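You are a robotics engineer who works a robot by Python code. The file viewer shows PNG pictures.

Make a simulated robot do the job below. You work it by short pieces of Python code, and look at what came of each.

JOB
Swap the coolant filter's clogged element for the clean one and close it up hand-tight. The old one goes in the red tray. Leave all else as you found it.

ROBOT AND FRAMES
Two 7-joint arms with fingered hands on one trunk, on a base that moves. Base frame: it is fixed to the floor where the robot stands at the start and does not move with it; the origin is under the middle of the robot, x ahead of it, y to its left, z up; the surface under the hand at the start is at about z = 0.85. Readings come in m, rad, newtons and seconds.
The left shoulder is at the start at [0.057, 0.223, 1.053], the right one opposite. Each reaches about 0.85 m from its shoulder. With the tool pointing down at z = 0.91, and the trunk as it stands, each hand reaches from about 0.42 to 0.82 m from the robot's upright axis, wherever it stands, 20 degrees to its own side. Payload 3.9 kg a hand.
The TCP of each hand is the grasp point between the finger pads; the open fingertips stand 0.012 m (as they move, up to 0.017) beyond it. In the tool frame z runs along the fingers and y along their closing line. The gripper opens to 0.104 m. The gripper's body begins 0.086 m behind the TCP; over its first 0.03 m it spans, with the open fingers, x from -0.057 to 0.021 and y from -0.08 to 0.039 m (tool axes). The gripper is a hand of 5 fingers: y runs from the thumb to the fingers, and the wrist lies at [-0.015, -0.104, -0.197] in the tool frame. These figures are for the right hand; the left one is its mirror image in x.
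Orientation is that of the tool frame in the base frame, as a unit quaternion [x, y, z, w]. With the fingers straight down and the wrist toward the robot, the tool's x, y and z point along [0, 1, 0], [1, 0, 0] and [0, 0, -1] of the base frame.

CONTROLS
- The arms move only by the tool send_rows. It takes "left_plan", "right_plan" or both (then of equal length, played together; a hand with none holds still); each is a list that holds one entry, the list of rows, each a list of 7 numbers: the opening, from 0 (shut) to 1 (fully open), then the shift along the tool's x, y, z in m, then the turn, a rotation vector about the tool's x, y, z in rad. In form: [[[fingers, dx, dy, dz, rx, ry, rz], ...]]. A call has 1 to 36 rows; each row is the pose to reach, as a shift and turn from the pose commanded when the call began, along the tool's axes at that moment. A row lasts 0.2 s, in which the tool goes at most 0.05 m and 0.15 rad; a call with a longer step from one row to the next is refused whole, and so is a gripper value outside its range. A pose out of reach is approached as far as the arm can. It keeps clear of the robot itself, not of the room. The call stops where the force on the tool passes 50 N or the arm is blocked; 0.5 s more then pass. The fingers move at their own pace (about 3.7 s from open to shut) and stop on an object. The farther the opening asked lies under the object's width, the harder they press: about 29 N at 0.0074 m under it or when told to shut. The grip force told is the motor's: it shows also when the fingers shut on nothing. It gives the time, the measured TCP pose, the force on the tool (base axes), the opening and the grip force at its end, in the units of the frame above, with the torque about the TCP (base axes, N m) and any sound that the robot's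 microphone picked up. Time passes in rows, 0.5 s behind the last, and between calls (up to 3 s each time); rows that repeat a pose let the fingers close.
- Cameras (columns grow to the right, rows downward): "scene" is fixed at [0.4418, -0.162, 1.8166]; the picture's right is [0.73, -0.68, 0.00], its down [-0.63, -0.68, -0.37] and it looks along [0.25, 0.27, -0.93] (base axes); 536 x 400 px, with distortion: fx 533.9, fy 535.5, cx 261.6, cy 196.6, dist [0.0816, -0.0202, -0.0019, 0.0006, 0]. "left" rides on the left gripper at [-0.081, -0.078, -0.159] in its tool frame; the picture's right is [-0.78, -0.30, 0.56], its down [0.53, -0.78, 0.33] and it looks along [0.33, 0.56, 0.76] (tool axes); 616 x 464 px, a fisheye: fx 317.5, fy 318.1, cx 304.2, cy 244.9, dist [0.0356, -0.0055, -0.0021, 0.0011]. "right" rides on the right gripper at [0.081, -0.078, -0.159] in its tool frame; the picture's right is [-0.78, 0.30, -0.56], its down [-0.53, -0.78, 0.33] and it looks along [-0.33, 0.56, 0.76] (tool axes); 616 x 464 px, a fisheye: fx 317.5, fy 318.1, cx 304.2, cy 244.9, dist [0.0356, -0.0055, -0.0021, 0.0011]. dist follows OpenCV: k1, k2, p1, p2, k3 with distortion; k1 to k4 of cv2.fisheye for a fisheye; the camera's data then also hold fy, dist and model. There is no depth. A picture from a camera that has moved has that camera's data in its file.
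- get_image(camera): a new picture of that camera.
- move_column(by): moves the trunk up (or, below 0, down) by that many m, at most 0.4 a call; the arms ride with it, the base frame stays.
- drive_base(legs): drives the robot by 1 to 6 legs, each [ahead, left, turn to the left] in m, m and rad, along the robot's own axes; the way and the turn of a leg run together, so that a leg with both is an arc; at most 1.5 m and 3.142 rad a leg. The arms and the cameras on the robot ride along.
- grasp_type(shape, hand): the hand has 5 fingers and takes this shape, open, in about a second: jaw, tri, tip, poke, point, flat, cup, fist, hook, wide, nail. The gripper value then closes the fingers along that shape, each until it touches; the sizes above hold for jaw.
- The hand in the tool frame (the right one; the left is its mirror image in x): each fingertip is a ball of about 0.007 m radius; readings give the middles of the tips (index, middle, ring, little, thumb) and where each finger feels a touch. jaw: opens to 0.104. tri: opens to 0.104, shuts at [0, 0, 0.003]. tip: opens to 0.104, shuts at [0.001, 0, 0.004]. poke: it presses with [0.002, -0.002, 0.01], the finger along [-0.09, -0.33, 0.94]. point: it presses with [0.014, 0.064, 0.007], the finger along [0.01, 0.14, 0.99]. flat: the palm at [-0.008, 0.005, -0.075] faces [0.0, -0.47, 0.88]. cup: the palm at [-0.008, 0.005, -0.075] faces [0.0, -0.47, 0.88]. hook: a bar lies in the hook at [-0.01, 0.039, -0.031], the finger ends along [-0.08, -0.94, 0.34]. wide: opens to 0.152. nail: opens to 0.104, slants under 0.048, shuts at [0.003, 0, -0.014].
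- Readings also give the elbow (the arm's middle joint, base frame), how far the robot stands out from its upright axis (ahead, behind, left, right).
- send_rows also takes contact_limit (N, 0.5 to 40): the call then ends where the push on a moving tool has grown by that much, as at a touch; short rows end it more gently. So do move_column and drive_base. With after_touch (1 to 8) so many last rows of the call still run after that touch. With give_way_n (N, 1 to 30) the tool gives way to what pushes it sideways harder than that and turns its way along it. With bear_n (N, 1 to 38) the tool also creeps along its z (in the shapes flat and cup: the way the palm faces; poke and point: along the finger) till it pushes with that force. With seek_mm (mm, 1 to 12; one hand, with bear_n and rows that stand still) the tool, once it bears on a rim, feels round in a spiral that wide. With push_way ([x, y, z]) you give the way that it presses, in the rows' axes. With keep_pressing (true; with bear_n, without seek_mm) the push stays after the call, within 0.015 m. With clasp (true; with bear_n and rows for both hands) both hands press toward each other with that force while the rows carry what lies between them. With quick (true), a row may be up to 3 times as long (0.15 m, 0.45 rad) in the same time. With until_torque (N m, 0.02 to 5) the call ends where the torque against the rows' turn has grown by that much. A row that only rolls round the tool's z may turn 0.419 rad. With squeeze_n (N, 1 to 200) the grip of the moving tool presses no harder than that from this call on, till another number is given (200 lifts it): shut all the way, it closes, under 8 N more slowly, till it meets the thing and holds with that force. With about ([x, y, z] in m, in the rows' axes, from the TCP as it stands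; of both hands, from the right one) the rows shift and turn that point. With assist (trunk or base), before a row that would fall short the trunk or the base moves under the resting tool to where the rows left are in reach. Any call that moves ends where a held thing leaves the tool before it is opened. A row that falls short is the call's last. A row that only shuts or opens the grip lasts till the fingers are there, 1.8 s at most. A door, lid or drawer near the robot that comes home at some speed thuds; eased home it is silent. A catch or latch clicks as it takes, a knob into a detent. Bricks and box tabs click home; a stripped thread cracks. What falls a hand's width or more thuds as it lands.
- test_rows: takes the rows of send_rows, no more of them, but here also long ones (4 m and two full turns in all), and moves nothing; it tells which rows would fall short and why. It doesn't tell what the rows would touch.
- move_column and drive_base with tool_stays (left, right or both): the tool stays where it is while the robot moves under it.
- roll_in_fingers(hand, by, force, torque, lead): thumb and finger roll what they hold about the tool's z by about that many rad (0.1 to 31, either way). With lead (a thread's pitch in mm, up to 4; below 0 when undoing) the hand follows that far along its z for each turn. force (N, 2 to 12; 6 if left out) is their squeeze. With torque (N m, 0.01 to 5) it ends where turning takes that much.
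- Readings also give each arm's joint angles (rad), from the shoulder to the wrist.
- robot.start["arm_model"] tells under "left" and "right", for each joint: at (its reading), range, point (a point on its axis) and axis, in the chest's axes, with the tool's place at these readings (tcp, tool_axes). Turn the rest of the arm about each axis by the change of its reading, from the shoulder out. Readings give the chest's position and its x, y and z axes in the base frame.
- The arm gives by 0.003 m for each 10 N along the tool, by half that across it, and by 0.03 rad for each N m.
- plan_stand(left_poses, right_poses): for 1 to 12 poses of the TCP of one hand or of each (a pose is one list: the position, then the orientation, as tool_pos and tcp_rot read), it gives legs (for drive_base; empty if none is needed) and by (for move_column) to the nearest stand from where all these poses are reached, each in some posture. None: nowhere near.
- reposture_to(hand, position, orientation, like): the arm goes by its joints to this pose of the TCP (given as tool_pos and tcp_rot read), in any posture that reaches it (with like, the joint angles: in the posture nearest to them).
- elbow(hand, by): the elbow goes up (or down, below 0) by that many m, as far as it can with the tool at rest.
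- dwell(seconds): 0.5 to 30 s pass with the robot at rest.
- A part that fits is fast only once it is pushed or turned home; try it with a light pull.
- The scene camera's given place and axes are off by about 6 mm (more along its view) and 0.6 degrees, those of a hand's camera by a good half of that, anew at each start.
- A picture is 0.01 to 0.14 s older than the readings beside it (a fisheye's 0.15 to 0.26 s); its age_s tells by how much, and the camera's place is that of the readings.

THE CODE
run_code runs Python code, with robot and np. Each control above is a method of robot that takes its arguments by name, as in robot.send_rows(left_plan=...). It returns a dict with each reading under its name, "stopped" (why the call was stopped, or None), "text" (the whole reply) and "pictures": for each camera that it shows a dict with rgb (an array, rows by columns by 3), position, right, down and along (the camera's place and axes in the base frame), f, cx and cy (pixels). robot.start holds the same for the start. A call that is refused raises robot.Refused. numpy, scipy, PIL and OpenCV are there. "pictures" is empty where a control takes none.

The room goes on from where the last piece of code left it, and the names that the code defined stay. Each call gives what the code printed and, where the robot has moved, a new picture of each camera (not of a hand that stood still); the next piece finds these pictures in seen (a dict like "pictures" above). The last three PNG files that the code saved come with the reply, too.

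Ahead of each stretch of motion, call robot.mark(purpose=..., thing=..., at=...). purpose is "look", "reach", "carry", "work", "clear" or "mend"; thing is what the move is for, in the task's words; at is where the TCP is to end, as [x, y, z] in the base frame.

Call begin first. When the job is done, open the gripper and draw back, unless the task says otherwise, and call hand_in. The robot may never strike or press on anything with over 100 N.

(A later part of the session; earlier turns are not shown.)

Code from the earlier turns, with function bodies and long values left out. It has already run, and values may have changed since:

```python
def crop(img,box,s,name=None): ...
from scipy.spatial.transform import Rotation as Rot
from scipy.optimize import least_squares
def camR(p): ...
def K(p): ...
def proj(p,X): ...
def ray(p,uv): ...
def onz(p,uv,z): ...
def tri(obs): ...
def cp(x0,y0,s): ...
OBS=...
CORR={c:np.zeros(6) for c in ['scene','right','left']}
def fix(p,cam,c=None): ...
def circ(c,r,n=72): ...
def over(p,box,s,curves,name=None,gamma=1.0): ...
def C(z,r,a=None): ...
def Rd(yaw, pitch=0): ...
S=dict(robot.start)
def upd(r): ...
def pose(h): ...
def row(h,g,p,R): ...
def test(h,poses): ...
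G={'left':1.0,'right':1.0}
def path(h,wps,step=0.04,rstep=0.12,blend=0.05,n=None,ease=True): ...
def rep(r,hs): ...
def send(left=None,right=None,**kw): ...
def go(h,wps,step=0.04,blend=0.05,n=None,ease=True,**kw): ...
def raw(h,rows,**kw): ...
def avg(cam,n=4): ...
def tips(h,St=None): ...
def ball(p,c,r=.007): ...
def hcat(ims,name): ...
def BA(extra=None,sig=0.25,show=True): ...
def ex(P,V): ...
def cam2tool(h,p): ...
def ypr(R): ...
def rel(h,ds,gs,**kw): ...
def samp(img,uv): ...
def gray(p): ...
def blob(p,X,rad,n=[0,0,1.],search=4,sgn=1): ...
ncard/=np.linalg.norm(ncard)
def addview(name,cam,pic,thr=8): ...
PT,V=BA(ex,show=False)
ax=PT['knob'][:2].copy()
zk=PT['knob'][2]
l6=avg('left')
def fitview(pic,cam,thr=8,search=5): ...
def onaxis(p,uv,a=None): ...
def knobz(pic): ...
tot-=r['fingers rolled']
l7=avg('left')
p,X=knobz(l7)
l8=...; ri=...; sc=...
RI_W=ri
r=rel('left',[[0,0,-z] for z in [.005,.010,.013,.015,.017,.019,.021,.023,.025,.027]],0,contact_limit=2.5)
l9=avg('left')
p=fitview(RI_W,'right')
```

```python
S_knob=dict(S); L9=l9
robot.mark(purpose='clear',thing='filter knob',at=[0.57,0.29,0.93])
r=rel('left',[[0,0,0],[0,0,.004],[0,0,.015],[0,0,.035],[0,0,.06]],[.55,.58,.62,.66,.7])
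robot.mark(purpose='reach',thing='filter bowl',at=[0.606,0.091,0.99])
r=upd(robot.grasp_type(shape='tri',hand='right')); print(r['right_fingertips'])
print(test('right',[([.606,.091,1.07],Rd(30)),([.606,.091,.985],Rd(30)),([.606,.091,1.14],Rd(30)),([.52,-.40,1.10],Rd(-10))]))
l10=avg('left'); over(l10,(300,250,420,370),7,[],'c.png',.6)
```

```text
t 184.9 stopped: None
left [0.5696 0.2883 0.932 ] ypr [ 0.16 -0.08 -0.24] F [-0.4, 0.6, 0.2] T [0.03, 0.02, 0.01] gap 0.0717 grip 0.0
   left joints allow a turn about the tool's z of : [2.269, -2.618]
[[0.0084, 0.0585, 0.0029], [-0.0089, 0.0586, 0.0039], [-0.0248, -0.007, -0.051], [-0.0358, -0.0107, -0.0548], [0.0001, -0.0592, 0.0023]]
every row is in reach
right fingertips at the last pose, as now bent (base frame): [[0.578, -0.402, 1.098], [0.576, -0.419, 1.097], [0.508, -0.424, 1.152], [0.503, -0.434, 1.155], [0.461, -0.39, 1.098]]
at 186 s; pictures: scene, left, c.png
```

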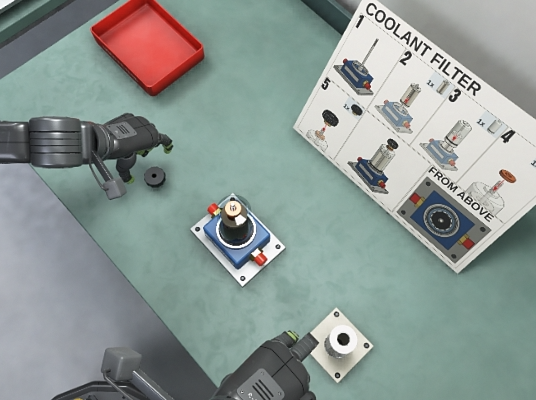

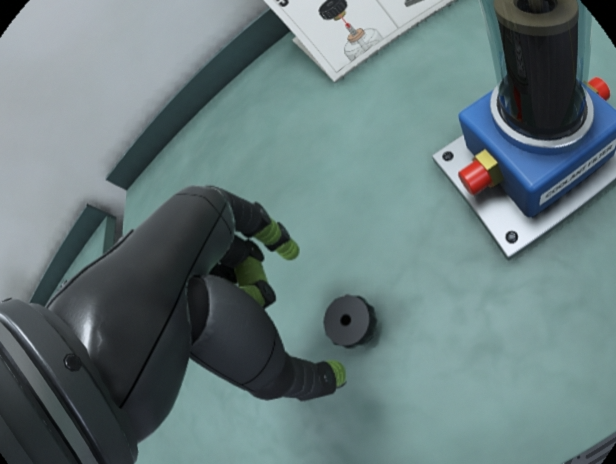

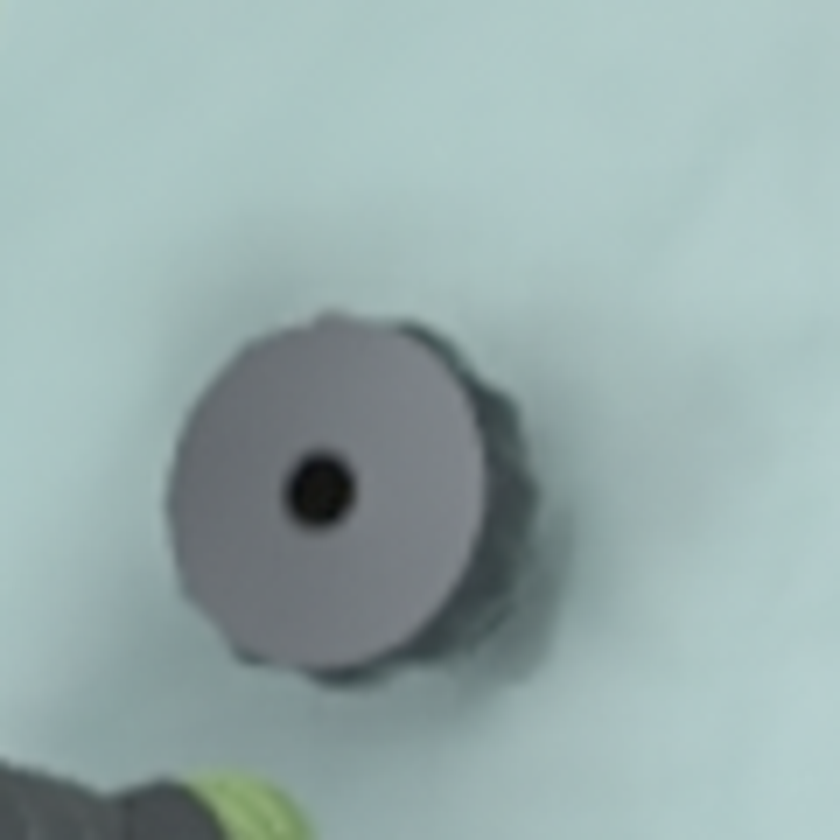

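```python
L10=l10
pr=path('right',[([ax[0],ax[1],1.10],Rd(30),.85),([ax[0],ax[1],1.045],None,.8)],blend=.04,step=.035)
pl=path('left',[([.57,.30,1.07],Rd(-25),.7)],n=len(pr))
r=send(left=pl,right=pr); print(r['right_fingertips'])
ri2=avg('right'); le=avg('left'); T=tips('right')
pR=fitview(ri2,'right'); pL=fitview(le,'left')
cur=[C(1.0384,.0035),C(1.020,.0135),C(1.016,.021),C(1.006,.0285),C(.991,.0215)]
over(pR,(150,230,370,400),6,cur+[ball(pR,t) for t in T],'a.png',.7)
c=proj(pL,[ax[0],ax[1],1.04])[0].astype(int)
over(pL,(c[0]-90,c[1]-90,c[0]+90,c[1]+90),6,cur+[ball(pL,t) for t in T],'b.png',.7)
```

```text
t 189.4 stopped: None
left [0.5689 0.3013 1.0682] ypr [-24.91  -0.03  -0.16] F [0.2, 0.8, 0.6] T [0.02, 0.01, -0.01] gap 0.0717 grip 0.0
right [0.6056 0.0902 1.048 ] ypr [29.9  -0.3   0.17] F [-0.5, 0.2, -0.6] T [0.03, 0.0, 0.0] gap 0.0832 grip 0.1
   left joints allow a turn about the tool's z of : [1.396, -2.443]
   right joints allow a turn about the tool's z of : [1.047, -1.047]
[[0.0087, 0.0493, 0.0039], [-0.01, 0.0498, 0.004], [-0.0251, -0.0074, -0.0556], [-0.0374, -0.007, -0.0609], [0.0005, -0.0489, 0.0037]]
refs 5 [-0.0003 -0.0005  0.0004 -0.0039  0.0008 -0.0005] 4.9
refs 7 [-0.0002 -0.     -0.     -0.0005  0.0022  0.0002] 11.1
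at 189 s; pictures: scene, right, left, a.png, b.png
```

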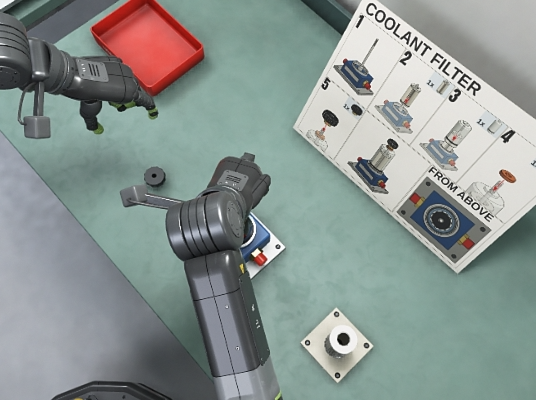

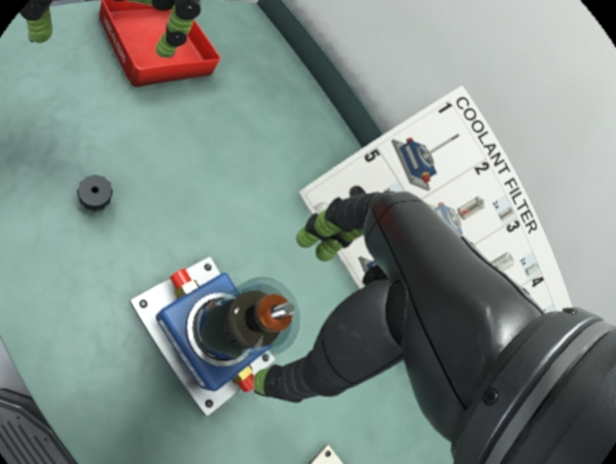

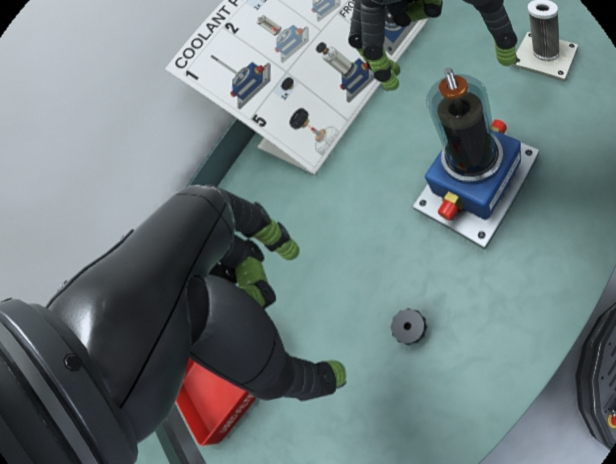

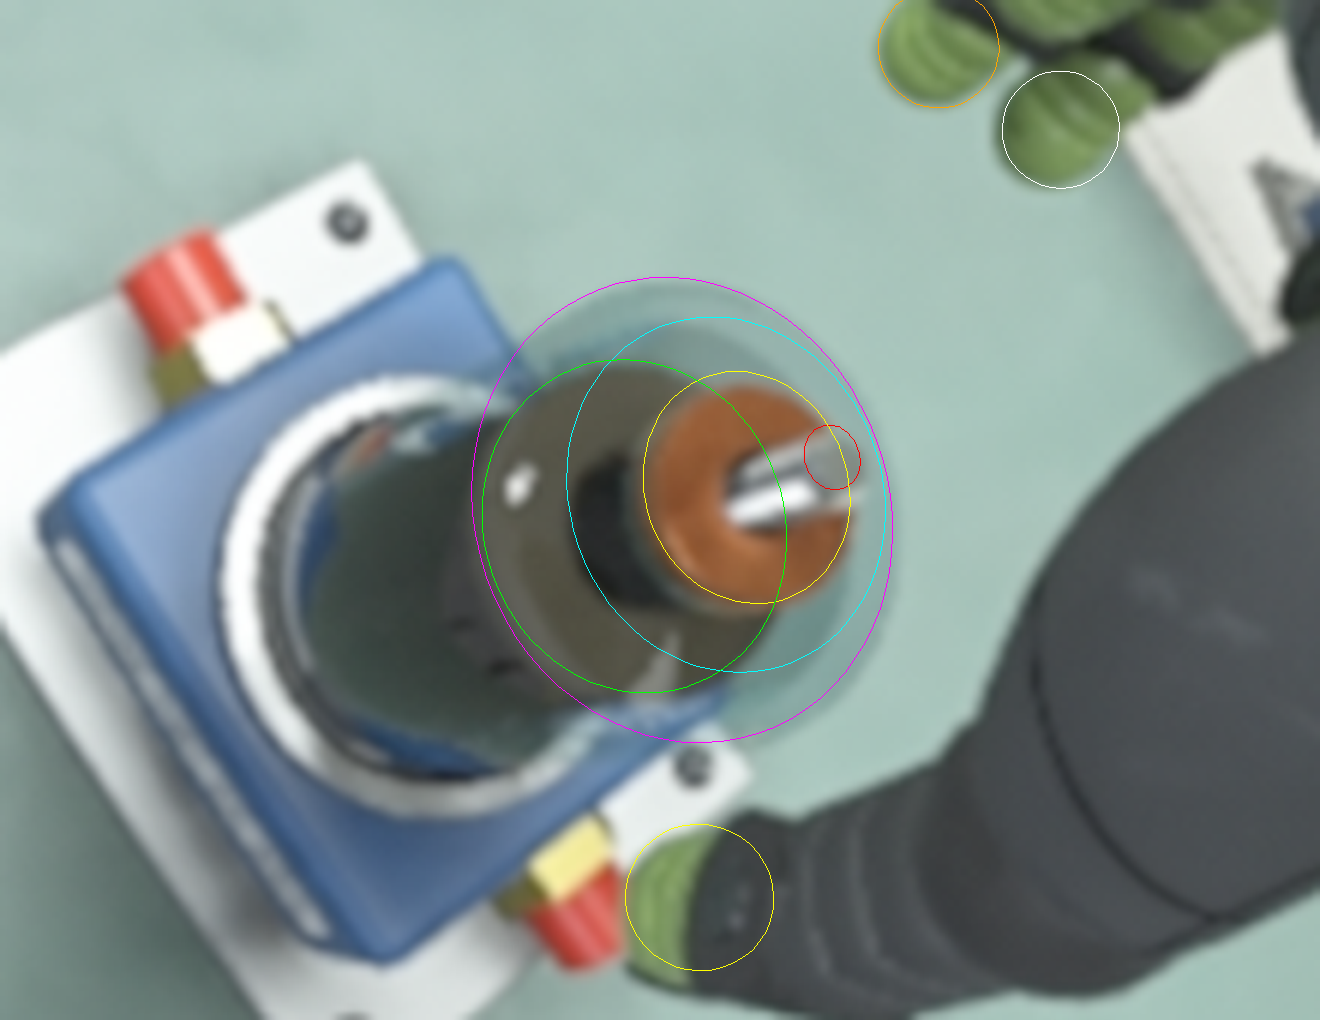

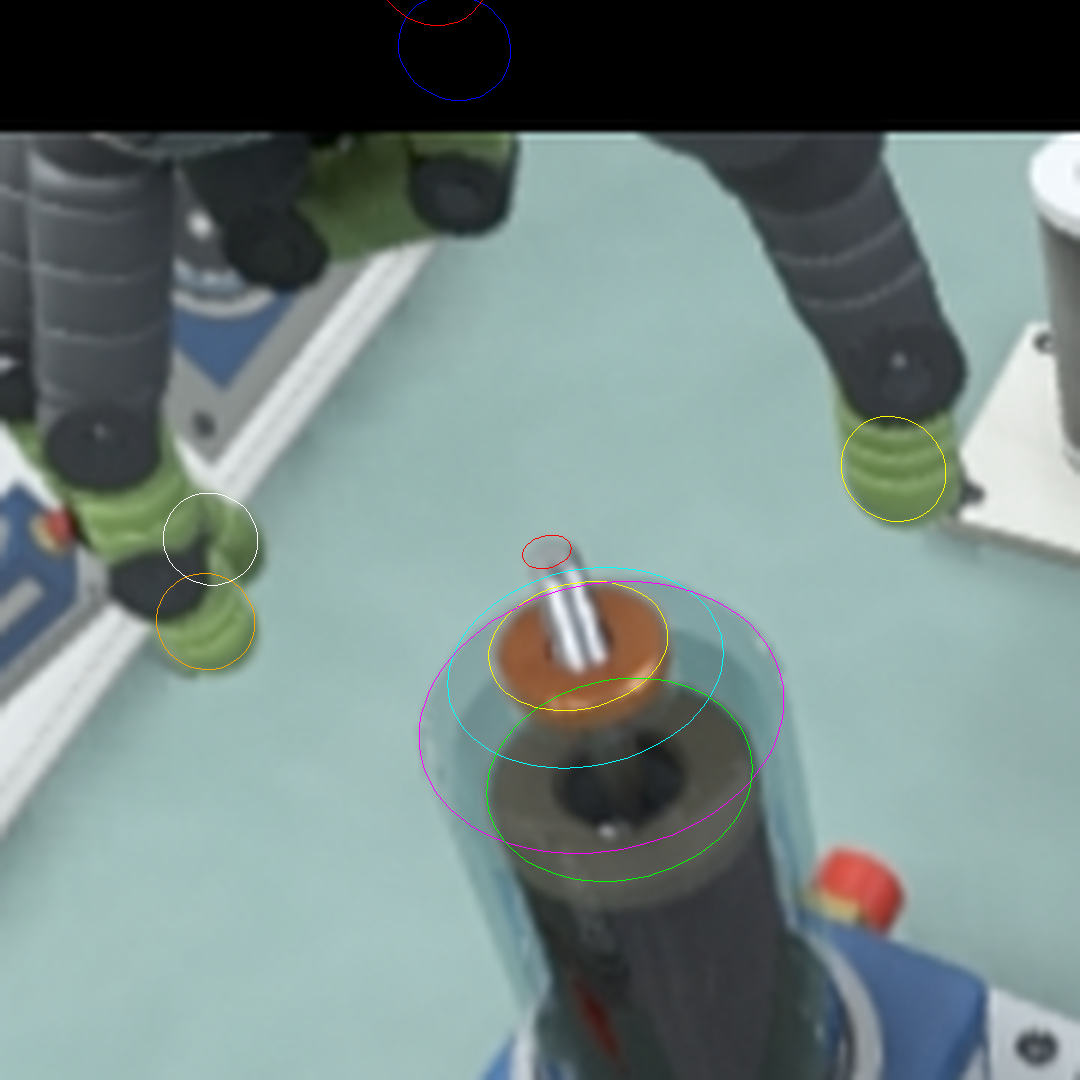

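```python
cb=cp(c[0]-90,c[1]-90,6); ca=cp(150,230,6)
p0,Rc=pose('right')
def onplane(p,uv,X,n):
    v=ray(p,uv); return p['position']+v*((X-p['position'])@n)/(v@n)
for uv in [(285,288),(465,236),(380,255)]:
    print([Rc.T@(onplane(pL,cb(*uv),p0+Rc[:,0]*x,Rc[:,0])-p0) for x in (-.02,-.03)])
addview('r2','right',ri2); addview('l11','left',le); addview('rw','right',RI_W); addview('l10','left',l10)
OBS['washer']={'r2':ca(755,497),'l11':cb(581,650),'rw':cp(85,85,9)(875-600,272),'s':cp(205,180,9)(1393-1140,257)}
OBS['rod']={'r2':ca(836,464),'l11':cb(549,555),'rw':cp(85,85,9)(887-600,178)}
PT,V=BA(ex)
```

```text
[array([-0.02  ,  0.0259, -0.029 ]), array([-0.03  ,  0.0285, -0.0229])]
[array([-0.02  , -0.0002, -0.0305]), array([-0.03  ,  0.0013, -0.0244])]
[array([-0.02  ,  0.0117, -0.0305]), array([-0.03  ,  0.0137, -0.0245])]
r2 [('fNL', [0.4, 1.6]), ('fNR', [0.5, 2.0]), ('fFR', [0.5, 2.0]), ('fFL', [0.4, 1.6]), ('sFL', [0.6, 1.6])]
l11 [('fNL', [1.0, 0.1]), ('fNR', [0.6, 0.5]), ('fFL', [0.9, 0.1]), ('sFL', [1.3, -0.1]), ('sNR', [0.7, 0.2]), ('sNL', [0.7, 0.0]), ('a2', [0.6, 0.4])]
rw [('fNL', [0.0, -0.6]), ('fNR', [-0.4, -0.4]), ('fFR', [-0.4, -0.5]), ('sFL', [-0.7, -0.7]), ('sNR', [-0.8, -0.8]), ('sNL', [-0.6, -0.7]), ('a1', [-0.5, -0.5]), ('a2', [-0.6, -0.2]), ('a3', [-0.4, -0.4]), ('a4', [-0.7, -0.3])]
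l10 [('fNL', [0.8, 0.9]), ('fFL', [0.8, 1.3])]
cost 90.22245037358701 176
[[-0.0001  0.0008 -0.0013  0.0028  0.0044  0.0007]
 [ 0.0014 -0.0022  0.0004  0.0035 -0.0028  0.0021]
 [ 0.0007 -0.0008  0.0042  0.0016 -0.0027  0.0026]]
[[-0.      0.     -0.      0.0002  0.0004  0.0001]
 [ 0.0003 -0.0001  0.0001  0.0011  0.0003 -0.0005]
 [ 0.0004  0.0001  0.0002  0.0007 -0.0009  0.0011]
 [ 0.0001 -0.0001  0.0004  0.0007  0.0001 -0.0002]
 [-0.0001  0.0004 -0.0001  0.0011 -0.0008 -0.0015]
 [ 0.0001  0.0001 -0.0001  0.0006 -0.0014  0.0006]
 [-0.0001 -0.0001  0.     -0.0011  0.0012 -0.    ]
 [-0.0003 -0.0004  0.0003 -0.0012  0.0005  0.0003]
 [-0.0002 -0.0002 -0.0001  0.0001  0.0015  0.0003]
 [ 0.0001  0.0003 -0.0004  0.001  -0.0015  0.0007]
 [-0.     -0.0002 -0.0002 -0.0018 -0.0003  0.0005]]
fNL [0.5623 0.1542 0.8619] [0.0005 0.0004 0.0018]
fNR [0.5625 0.0268 0.8619] [0.0005 0.0005 0.0018]
fFR [0.65   0.0269 0.8619] [0.0005 0.0005 0.0018]
knob [0.6063 0.0905 1.0439] [0.0005 0.0005 0.0018]
cNL [0.5515 0.1647 0.8604] [0.0005 0.0005 0.002 ]
cNR [0.5516 0.0161 0.8609] [0.0006 0.0005 0.002 ]
sFL [ 0.6421 -0.1323  0.86  ] [0.0007 0.0007 0.0019]
sNR [ 0.5707 -0.2037  0.86  ] [0.0008 0.0008 0.0019]
sNL [ 0.5705 -0.1323  0.86  ] [0.0007 0.0007 0.0019]
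el [ 0.6049 -0.1693  0.9425] [0.0007 0.0008 0.0019]
cardBL [0.8467 0.1902 0.8565] [0.001  0.0008 0.0021]
cardBR [ 0.8559 -0.2285  0.8567] [0.0012 0.0011 0.0021]
a1 [ 0.9039 -0.0841  0.9468] [0.0011 0.0009 0.002 ]
a2 [ 0.8635 -0.085   0.878 ] [0.001  0.0008 0.002 ]
a3 [ 0.9066 -0.2008  0.9473] [0.0012 0.001  0.002 ]
a4 [ 0.8665 -0.2016  0.8779] [0.0012 0.001  0.0021]
a5 [ 0.8858 -0.1433  0.9122] [0.0012 0.001  0.002 ]
fFL [0.6501 0.1544 0.8619] [0.0005 0.0005 0.0018]
washer [0.6065 0.09   1.0193] [0.0005 0.0005 0.0018]
rod [0.6063 0.0905 1.0382] [0.0006 0.0005 0.0018]
at 189 s; pictures: none, as the robot has not moved
```

```python
ax=PT['rod'][:2].copy(); zk=PT['knob'][2]
def est(h):
    p=robot.get_image(camera=h)['pictures'][h]; q,R=cam2tool(h,p); return (q+pose(h)[0])/2
e=est('right'); print(e,cam2tool('right',ri2)[0])
d=np.r_[ax,.996]-e
r=rel('right',[d*f for f in [.15,.4,.7,.92,1]],[.78,.76,.74,.72,.70])
e=est('right'); d=np.r_[ax,.996]-e; print(d); d=d*.6
r=rel('right',[d]*5,[.66,0,0,0,0],squeeze_n=20); print(r['right_fingertips'])
ri3=avg('right'); le=avg('left'); T=tips('right')
pR=fitview(ri3,'right'); pL=fitview(le,'left')
cur=[C(1.0384,.0035),C(1.0193,.013),C(1.006,.0285)]
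i1=over(pR,(200,220,370,400),4.5,cur+[ball(pR,t) for t in T],None,.7)
c=proj(pL,[ax[0],ax[1],1.0])[0].astype(int)
i2=over(pL,(c[0]-80,c[1]-90,c[0]+80,c[1]+90),4.5,cur+[ball(pL,t) for t in T],None,.7); hcat([i1,i2],'c.png')
```

```text
[0.605  0.0899 1.0484] [0.6043 0.0897 1.0489]
t 190.9 stopped: None
right [0.6049 0.0913 0.9917] ypr [29.9  -0.3   0.17] F [-0.6, 0.2, 0.2] T [0.0, -0.05, 0.0] gap 0.0736 grip 0.1
   right joints allow a turn about the tool's z of : [1.222, -1.047]
[ 0.001  -0.001   0.0034]
t 193.0 stopped: None
right [0.6066 0.0911 0.9952] ypr [29.9  -0.3   0.17] F [-0.3, 0.5, -0.1] T [0.01, -0.01, 0.05] gap 0.0466 grip 19.9
   left_mean force : [0.32, 0.08, -0.03]
   right_mean force : [0.04, 0.01, -0.01]
   right_touch : [[0.0075, 0.0271, 0.0034], [-0.0082, 0.0264, 0.003], None, None, [0.0008, -0.0292, 0.0033]]
   right joints allow a turn about the tool's z of : [1.222, -1.047]
[[0.0088, 0.0311, 0.0035], [-0.0101, 0.0309, 0.004], [-0.0241, -0.0068, -0.0633], [-0.0361, -0.0086, -0.0679], [-0.0001, -0.0347, 0.0031]]
refs 3 [-0.0002  0.0003 -0.0005  0.0006  0.0015  0.0017] 3.0
refs 7 [-0.0002 -0.0002  0.0001 -0.0004  0.0012 -0.    ] 2.0
at 193 s; pictures: scene, right, c.png
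```

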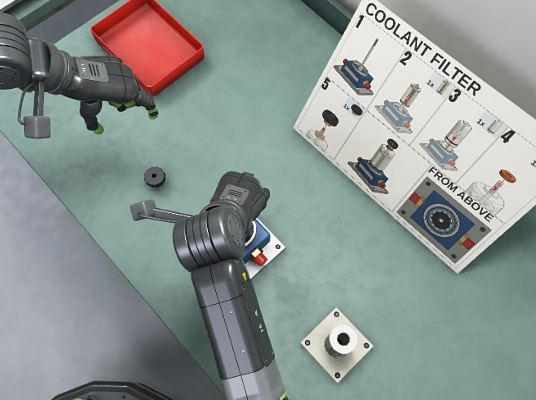

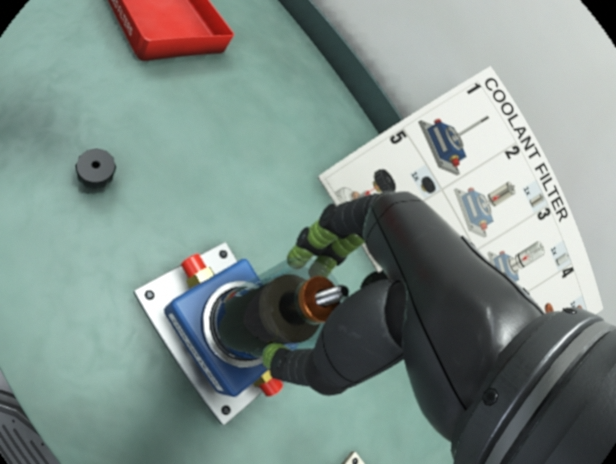

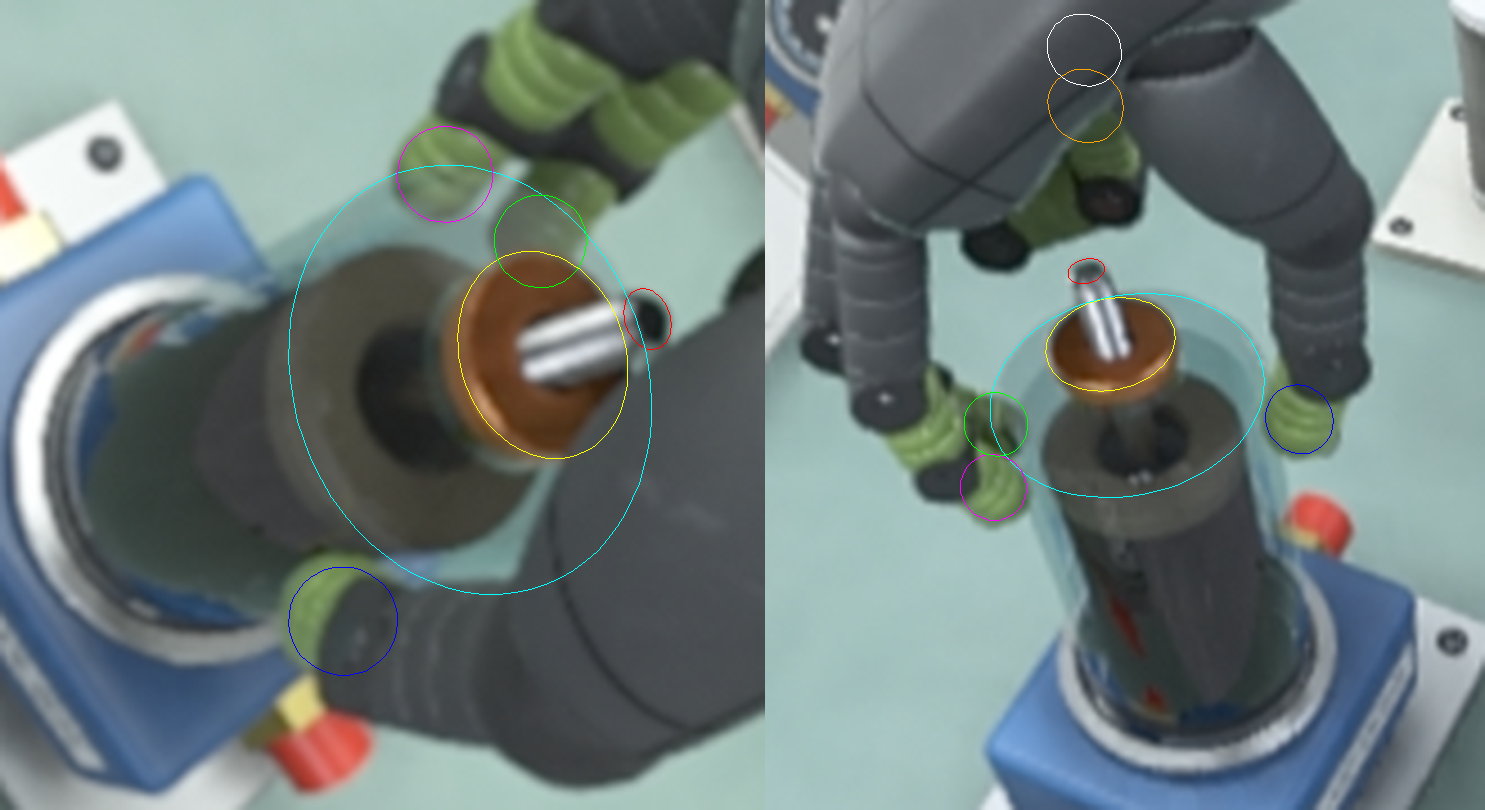

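```python
S_bowl=dict(S); E_bowl=est('right'); RI3=ri3; LE3=le; print(E_bowl)
robot.mark(purpose='carry',thing='filter bowl with its washer',at=[0.606,0.091,1.14])
r=rel('right',[[0,0,z] for z in [.002,.004,.007,.010,.014,.018,.022,.026,.030,.034]],0,contact_limit=20)
ri4=avg('right'); le=avg('left'); T=tips('right'); print(est('right'))
i1=over(ri4,(200,220,370,400),4.5,[],None,.7)
i2=over(le,(c[0]-80,0,c[0]+80,200),4.5,[],None,.7); hcat([i1,i2],'c.png')
```

```text
[0.6064 0.0912 0.9953]
t 195.4 stopped: None
right [0.6061 0.0914 1.0292] ypr [29.9  -0.08  0.31] F [-0.6, -0.2, -0.8] T [-0.03, -0.02, -0.01] gap 0.0464 grip 20.3
   right_touch : [[0.008, 0.027, 0.004], [-0.0072, 0.0271, 0.0041], None, None, [0.0017, -0.0291, 0.0035]]
   right joints allow a turn about the tool's z of : [1.222, -1.047]
[0.6061 0.0913 1.0295]
at 195 s; pictures: scene, right, c.png
```

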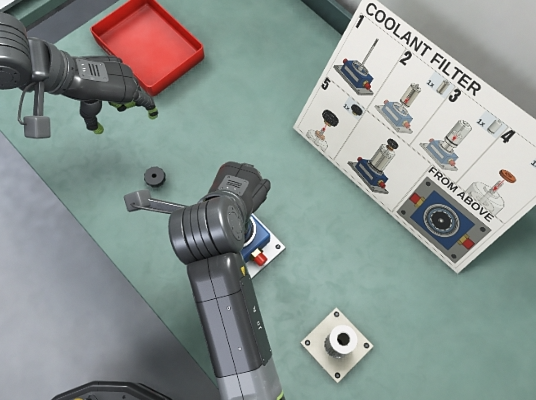

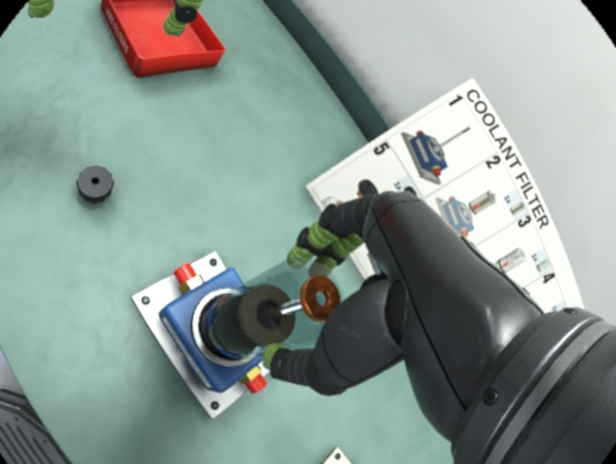

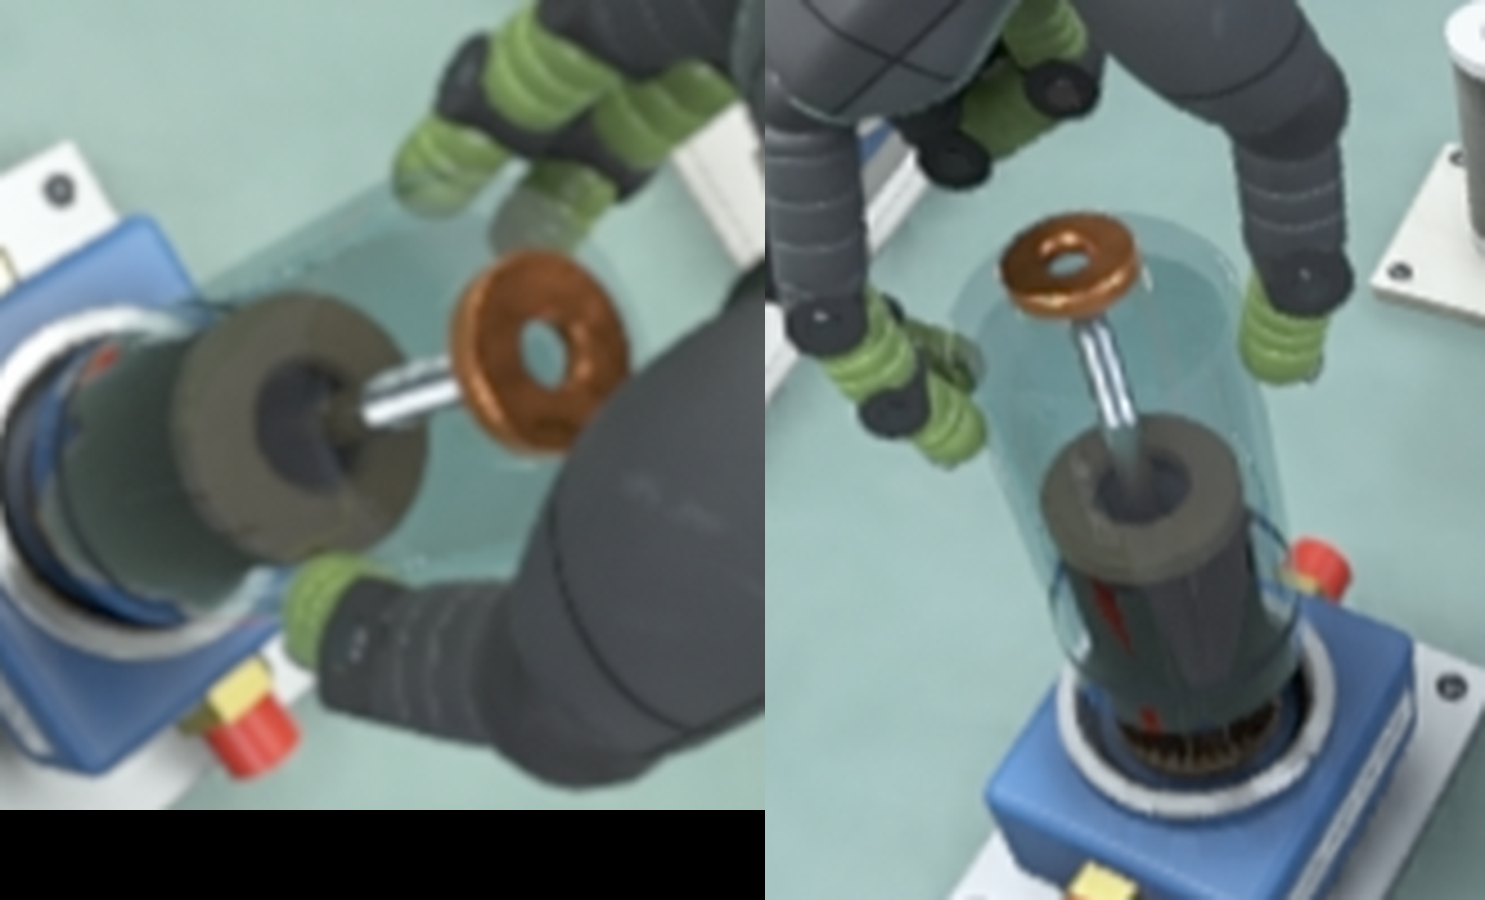

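```python
RI4=ri4; LE4=le
robot.mark(purpose='carry',thing='filter bowl with its washer',at=[0.56,-0.42,1.12])
p0,Rb=pose('right')
Rz=lambda a:Rot.from_euler('z',a,degrees=True).as_matrix()
r=go('right',[(p0+[0,0,.116],None,0)],step=.014)
ri5=avg('right'); le=avg('left'); print(est('right')); RI5=ri5; LE5=le; S_bowlup=dict(S)
pL=fitview(le,'left'); dz=pose('right')[0][2]-E_bowl[2]
i1=over(ri5,(200,220,370,400),4.5,[],None,.7)
i2=over(pL,(c[0]-110,0,c[0]+50,200),4.5,[C(.908+dz,.028)],None,.7); hcat([i1,i2],'c.png')
```

```text
t 198.4 stopped: None
right [0.6074 0.0913 1.1438] ypr [29.9  -0.14  0.21] F [1.0, 0.5, -1.0] T [0.01, -0.01, -0.02] gap 0.0461 grip 20.1
   right_touch : [[0.0084, 0.0273, 0.004], [-0.0087, 0.0272, 0.0045], None, None, [0.0001, -0.0289, 0.0031]]
   right joints allow a turn about the tool's z of : [0.698, -0.524]
[0.6073 0.0914 1.1441]
refs 9 [-0.0001 -0.     -0.     -0.0011  0.0013  0.0003] 3.6
at 198 s; pictures: scene, right, c.png
```

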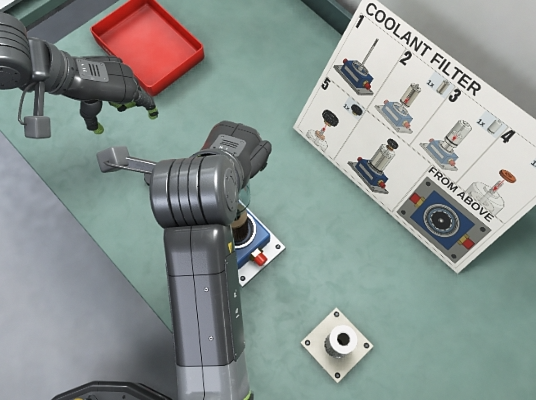

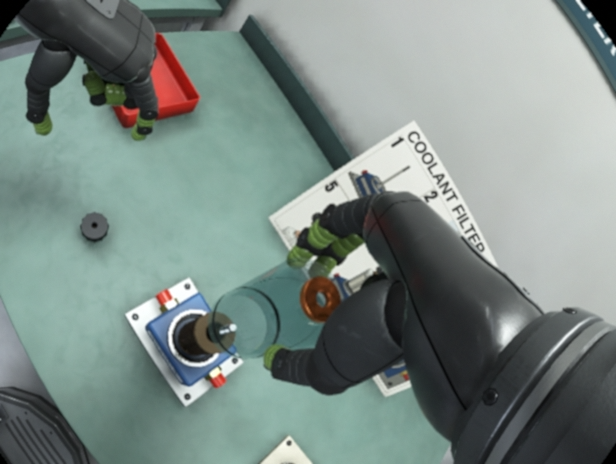

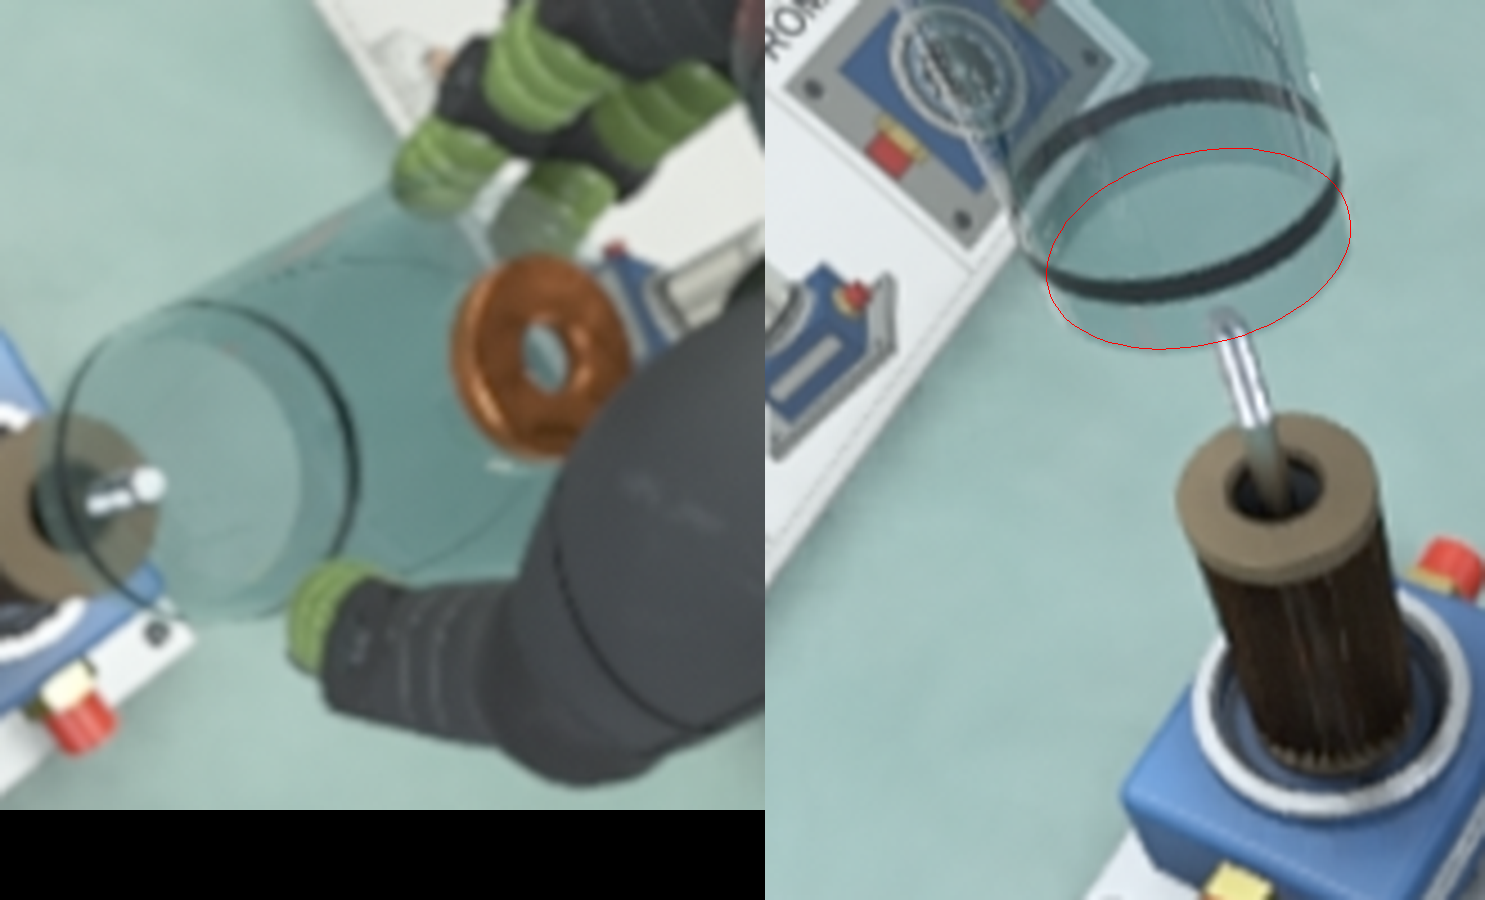

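```python
r=upd(robot.grasp_type(shape='tri',hand='left')); G['left']=1.0
pr=path('right',[([.59,-.08,1.146],Rd(18),0),([.56,-.42,1.12],Rd(0),0)],step=.025,blend=.1)
n=len(pr); k=9
p0,Rl=pose('left')
pl=[(1-.3*(i+1)/k,p0,Rl) for i in range(k)]; G['left']=.7
pl+=path('left',[([ax[0],ax[1],1.075],Rd(-25),.7),([ax[0],ax[1],1.03],None,.66)],n=n-k,blend=.02)
print(n,robot.test_rows(left_plan=[[row('left',*x) for x in pl]],right_plan=[[row('right',*x) for x in pr]])['text'])
r=send(left=pl,right=pr); print(r['left_fingertips'])
ri=avg('right'); le=avg('left'); pL=fitview(le,'left'); T=tips('left')
hcat([over(ri,(200,220,370,400),4.5,[],None,.7),over(pL,(250,220,420,400),4.5,[C(1.038,.003),C(.991,.0215),C(.991,.01)]+[ball(pL,t) for t in T],None,.7)],'c.png')
```

```text
23 every row is in reach
left fingertips at the last pose, as now bent (base frame): [[0.657, 0.058, 1.028], [0.661, 0.075, 1.027], [0.611, 0.116, 1.086], [0.615, 0.126, 1.093], [0.553, 0.116, 1.029]]
right fingertips at the last pose, as now bent (base frame): [[0.591, -0.412, 1.12], [0.592, -0.429, 1.12], [0.557, -0.445, 1.189], [0.556, -0.457, 1.195], [0.527, -0.42, 1.121]]
t 205.4 stopped: None
left [0.6066 0.0911 1.034 ] ypr [-24.91   0.16  -0.03] F [-0.2, 0.1, 0.3] T [0.0, -0.03, 0.01] gap 0.0713 grip 0.0
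right [ 0.5606 -0.4203  1.1228] ypr [ 0.32 -0.16 -0.32] F [0.2, 0.1, -0.9] T [0.03, -0.04, -0.02] gap 0.0457 grip 19.6
   right_touch : [[0.0064, 0.0268, 0.0042], [-0.0061, 0.0267, 0.004], None, None, [-0.0002, -0.0303, 0.0031]]
   left joints allow a turn about the tool's z of : [1.396, -2.094]
   right joints allow a turn about the tool's z of : [1.92, -1.222]
[[-0.0078, 0.0416, 0.0042], [0.0095, 0.041, 0.0039], [0.0251, -0.007, -0.0553], [0.037, -0.0082, -0.0607], [-0.0001, -0.0421, 0.0037]]
refs 11 [-0.0003 -0.0004  0.0003 -0.0015  0.0015 -0.0004] 6.1
at 205 s; pictures: scene, right, left, c.png
```

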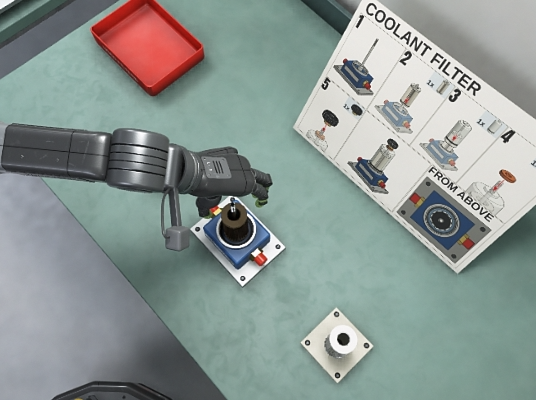

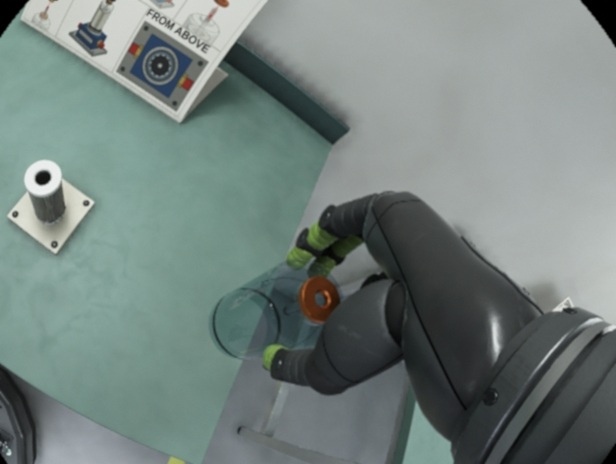

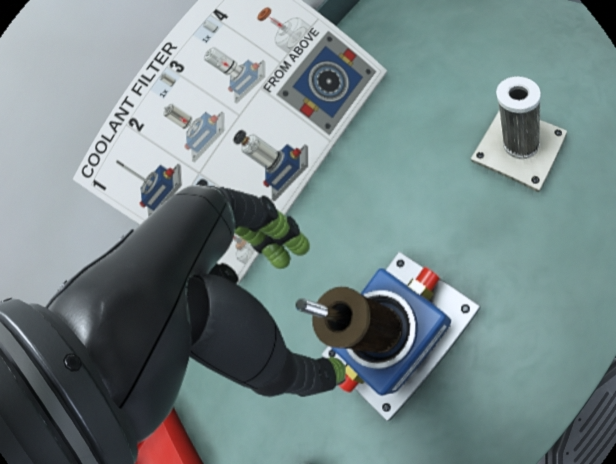

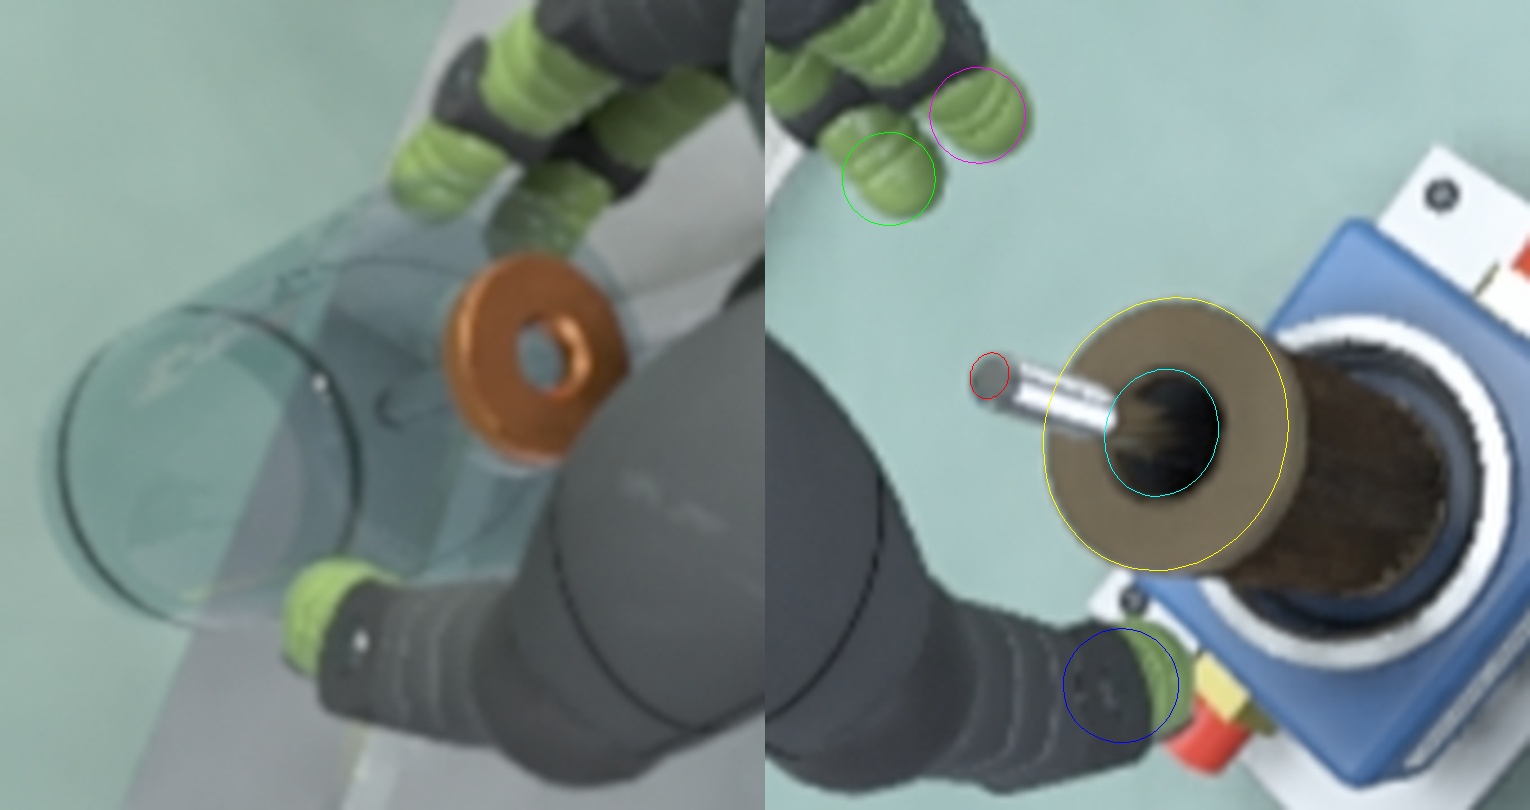

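```python
addview('l12','left',le); addview('r6','right',ri); LE12=le; RI6=ri; SC_old=avg('scene')
robot.mark(purpose='reach',thing='clogged element',at=[0.606,0.0905,0.979])
d=np.array([0,0,-.052])
r=rel('left',[d*f for f in [.12,.35,.6,.8,.93,1,1]],[.66,.64,.62,.6,.58,.56,.55])
e=est('left'); d=np.r_[ax,.979]-e; print(d); d=d*.6
r=rel('left',[d]*4,[0,0,0,0],squeeze_n=18); print(r['left_fingertips'])
le=avg('left'); pL=fitview(le,'left'); T=tips('left'); LE13=le; E_old=est('left'); print(E_old)
over(pL,(230,220,420,400),5,[C(1.038,.003),C(.991,.0215),C(.991,.01)]+[ball(pL,t) for t in T],'c.png',.7)
```

```text
l12 [('fNL', [0.8, 0.9]), ('fNR', [1.1, 0.8]), ('fFR', [0.8, 0.8]), ('fFL', [0.9, 0.9]), ('sFL', [0.7, 0.7]), ('sNR', [1.0, 0.5]), ('sNL', [0.9, 0.8]), ('a1', [0.6, 0.6]), ('a2', [0.7, 0.4]), ('a3', [0.5, 0.8]), ('a4', [0.4, 0.5])]
r6 [('sNR', [0.7, -0.1]), ('sNL', [0.5, -0.1]), ('a1', [0.8, -0.7]), ('a2', [0.7, -0.6]), ('a3', [0.7, -0.6]), ('a4', [0.7, -0.6])]
t 207.3 stopped: None
left [0.6076 0.0887 0.9792] ypr [-24.91   0.16  -0.03] F [-0.5, -0.2, 0.6] T [-0.02, -0.02, -0.02] gap 0.0579 grip 0.1
   right_touch : [[0.008, 0.0265, 0.0037], [-0.0067, 0.0273, 0.0038], None, None, [0.0005, -0.0298, 0.003]]
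   left joints allow a turn about the tool's z of : [1.571, -2.269]
[-0.0003  0.0012  0.0005]
t 209.4 stopped: None
left [0.6086 0.0909 0.9796] ypr [-24.91   0.06  -0.1 ] F [0.5, -0.1, 0.2] T [0.0, 0.01, 0.0] gap 0.0336 grip 17.7
   left_mean force : [-0.25, 0.37, -0.1]
   left_touch : [[-0.0073, 0.0186, 0.004], [0.008, 0.0181, 0.0046], None, None, [-0.0001, -0.0228, 0.0037]]
   right_mean force : [-0.13, 0.14, -1.27]
   right_touch : [[0.0065, 0.0259, 0.0034], [-0.0067, 0.0265, 0.0034], None, None, [0.0, -0.03, 0.0031]]
   left joints allow a turn about the tool's z of : [1.571, -2.269]
[[-0.0091, 0.0233, 0.0041], [0.0086, 0.0236, 0.0044], [0.0253, -0.0063, -0.0629], [0.0365, -0.0072, -0.0684], [-0.0003, -0.0269, 0.0027]]
refs 10 [-0.0006 -0.0001  0.0006 -0.0008  0.0012  0.0014] 8.1
[0.6072 0.0907 0.9795]
at 209 s; pictures: scene, left, c.png
```

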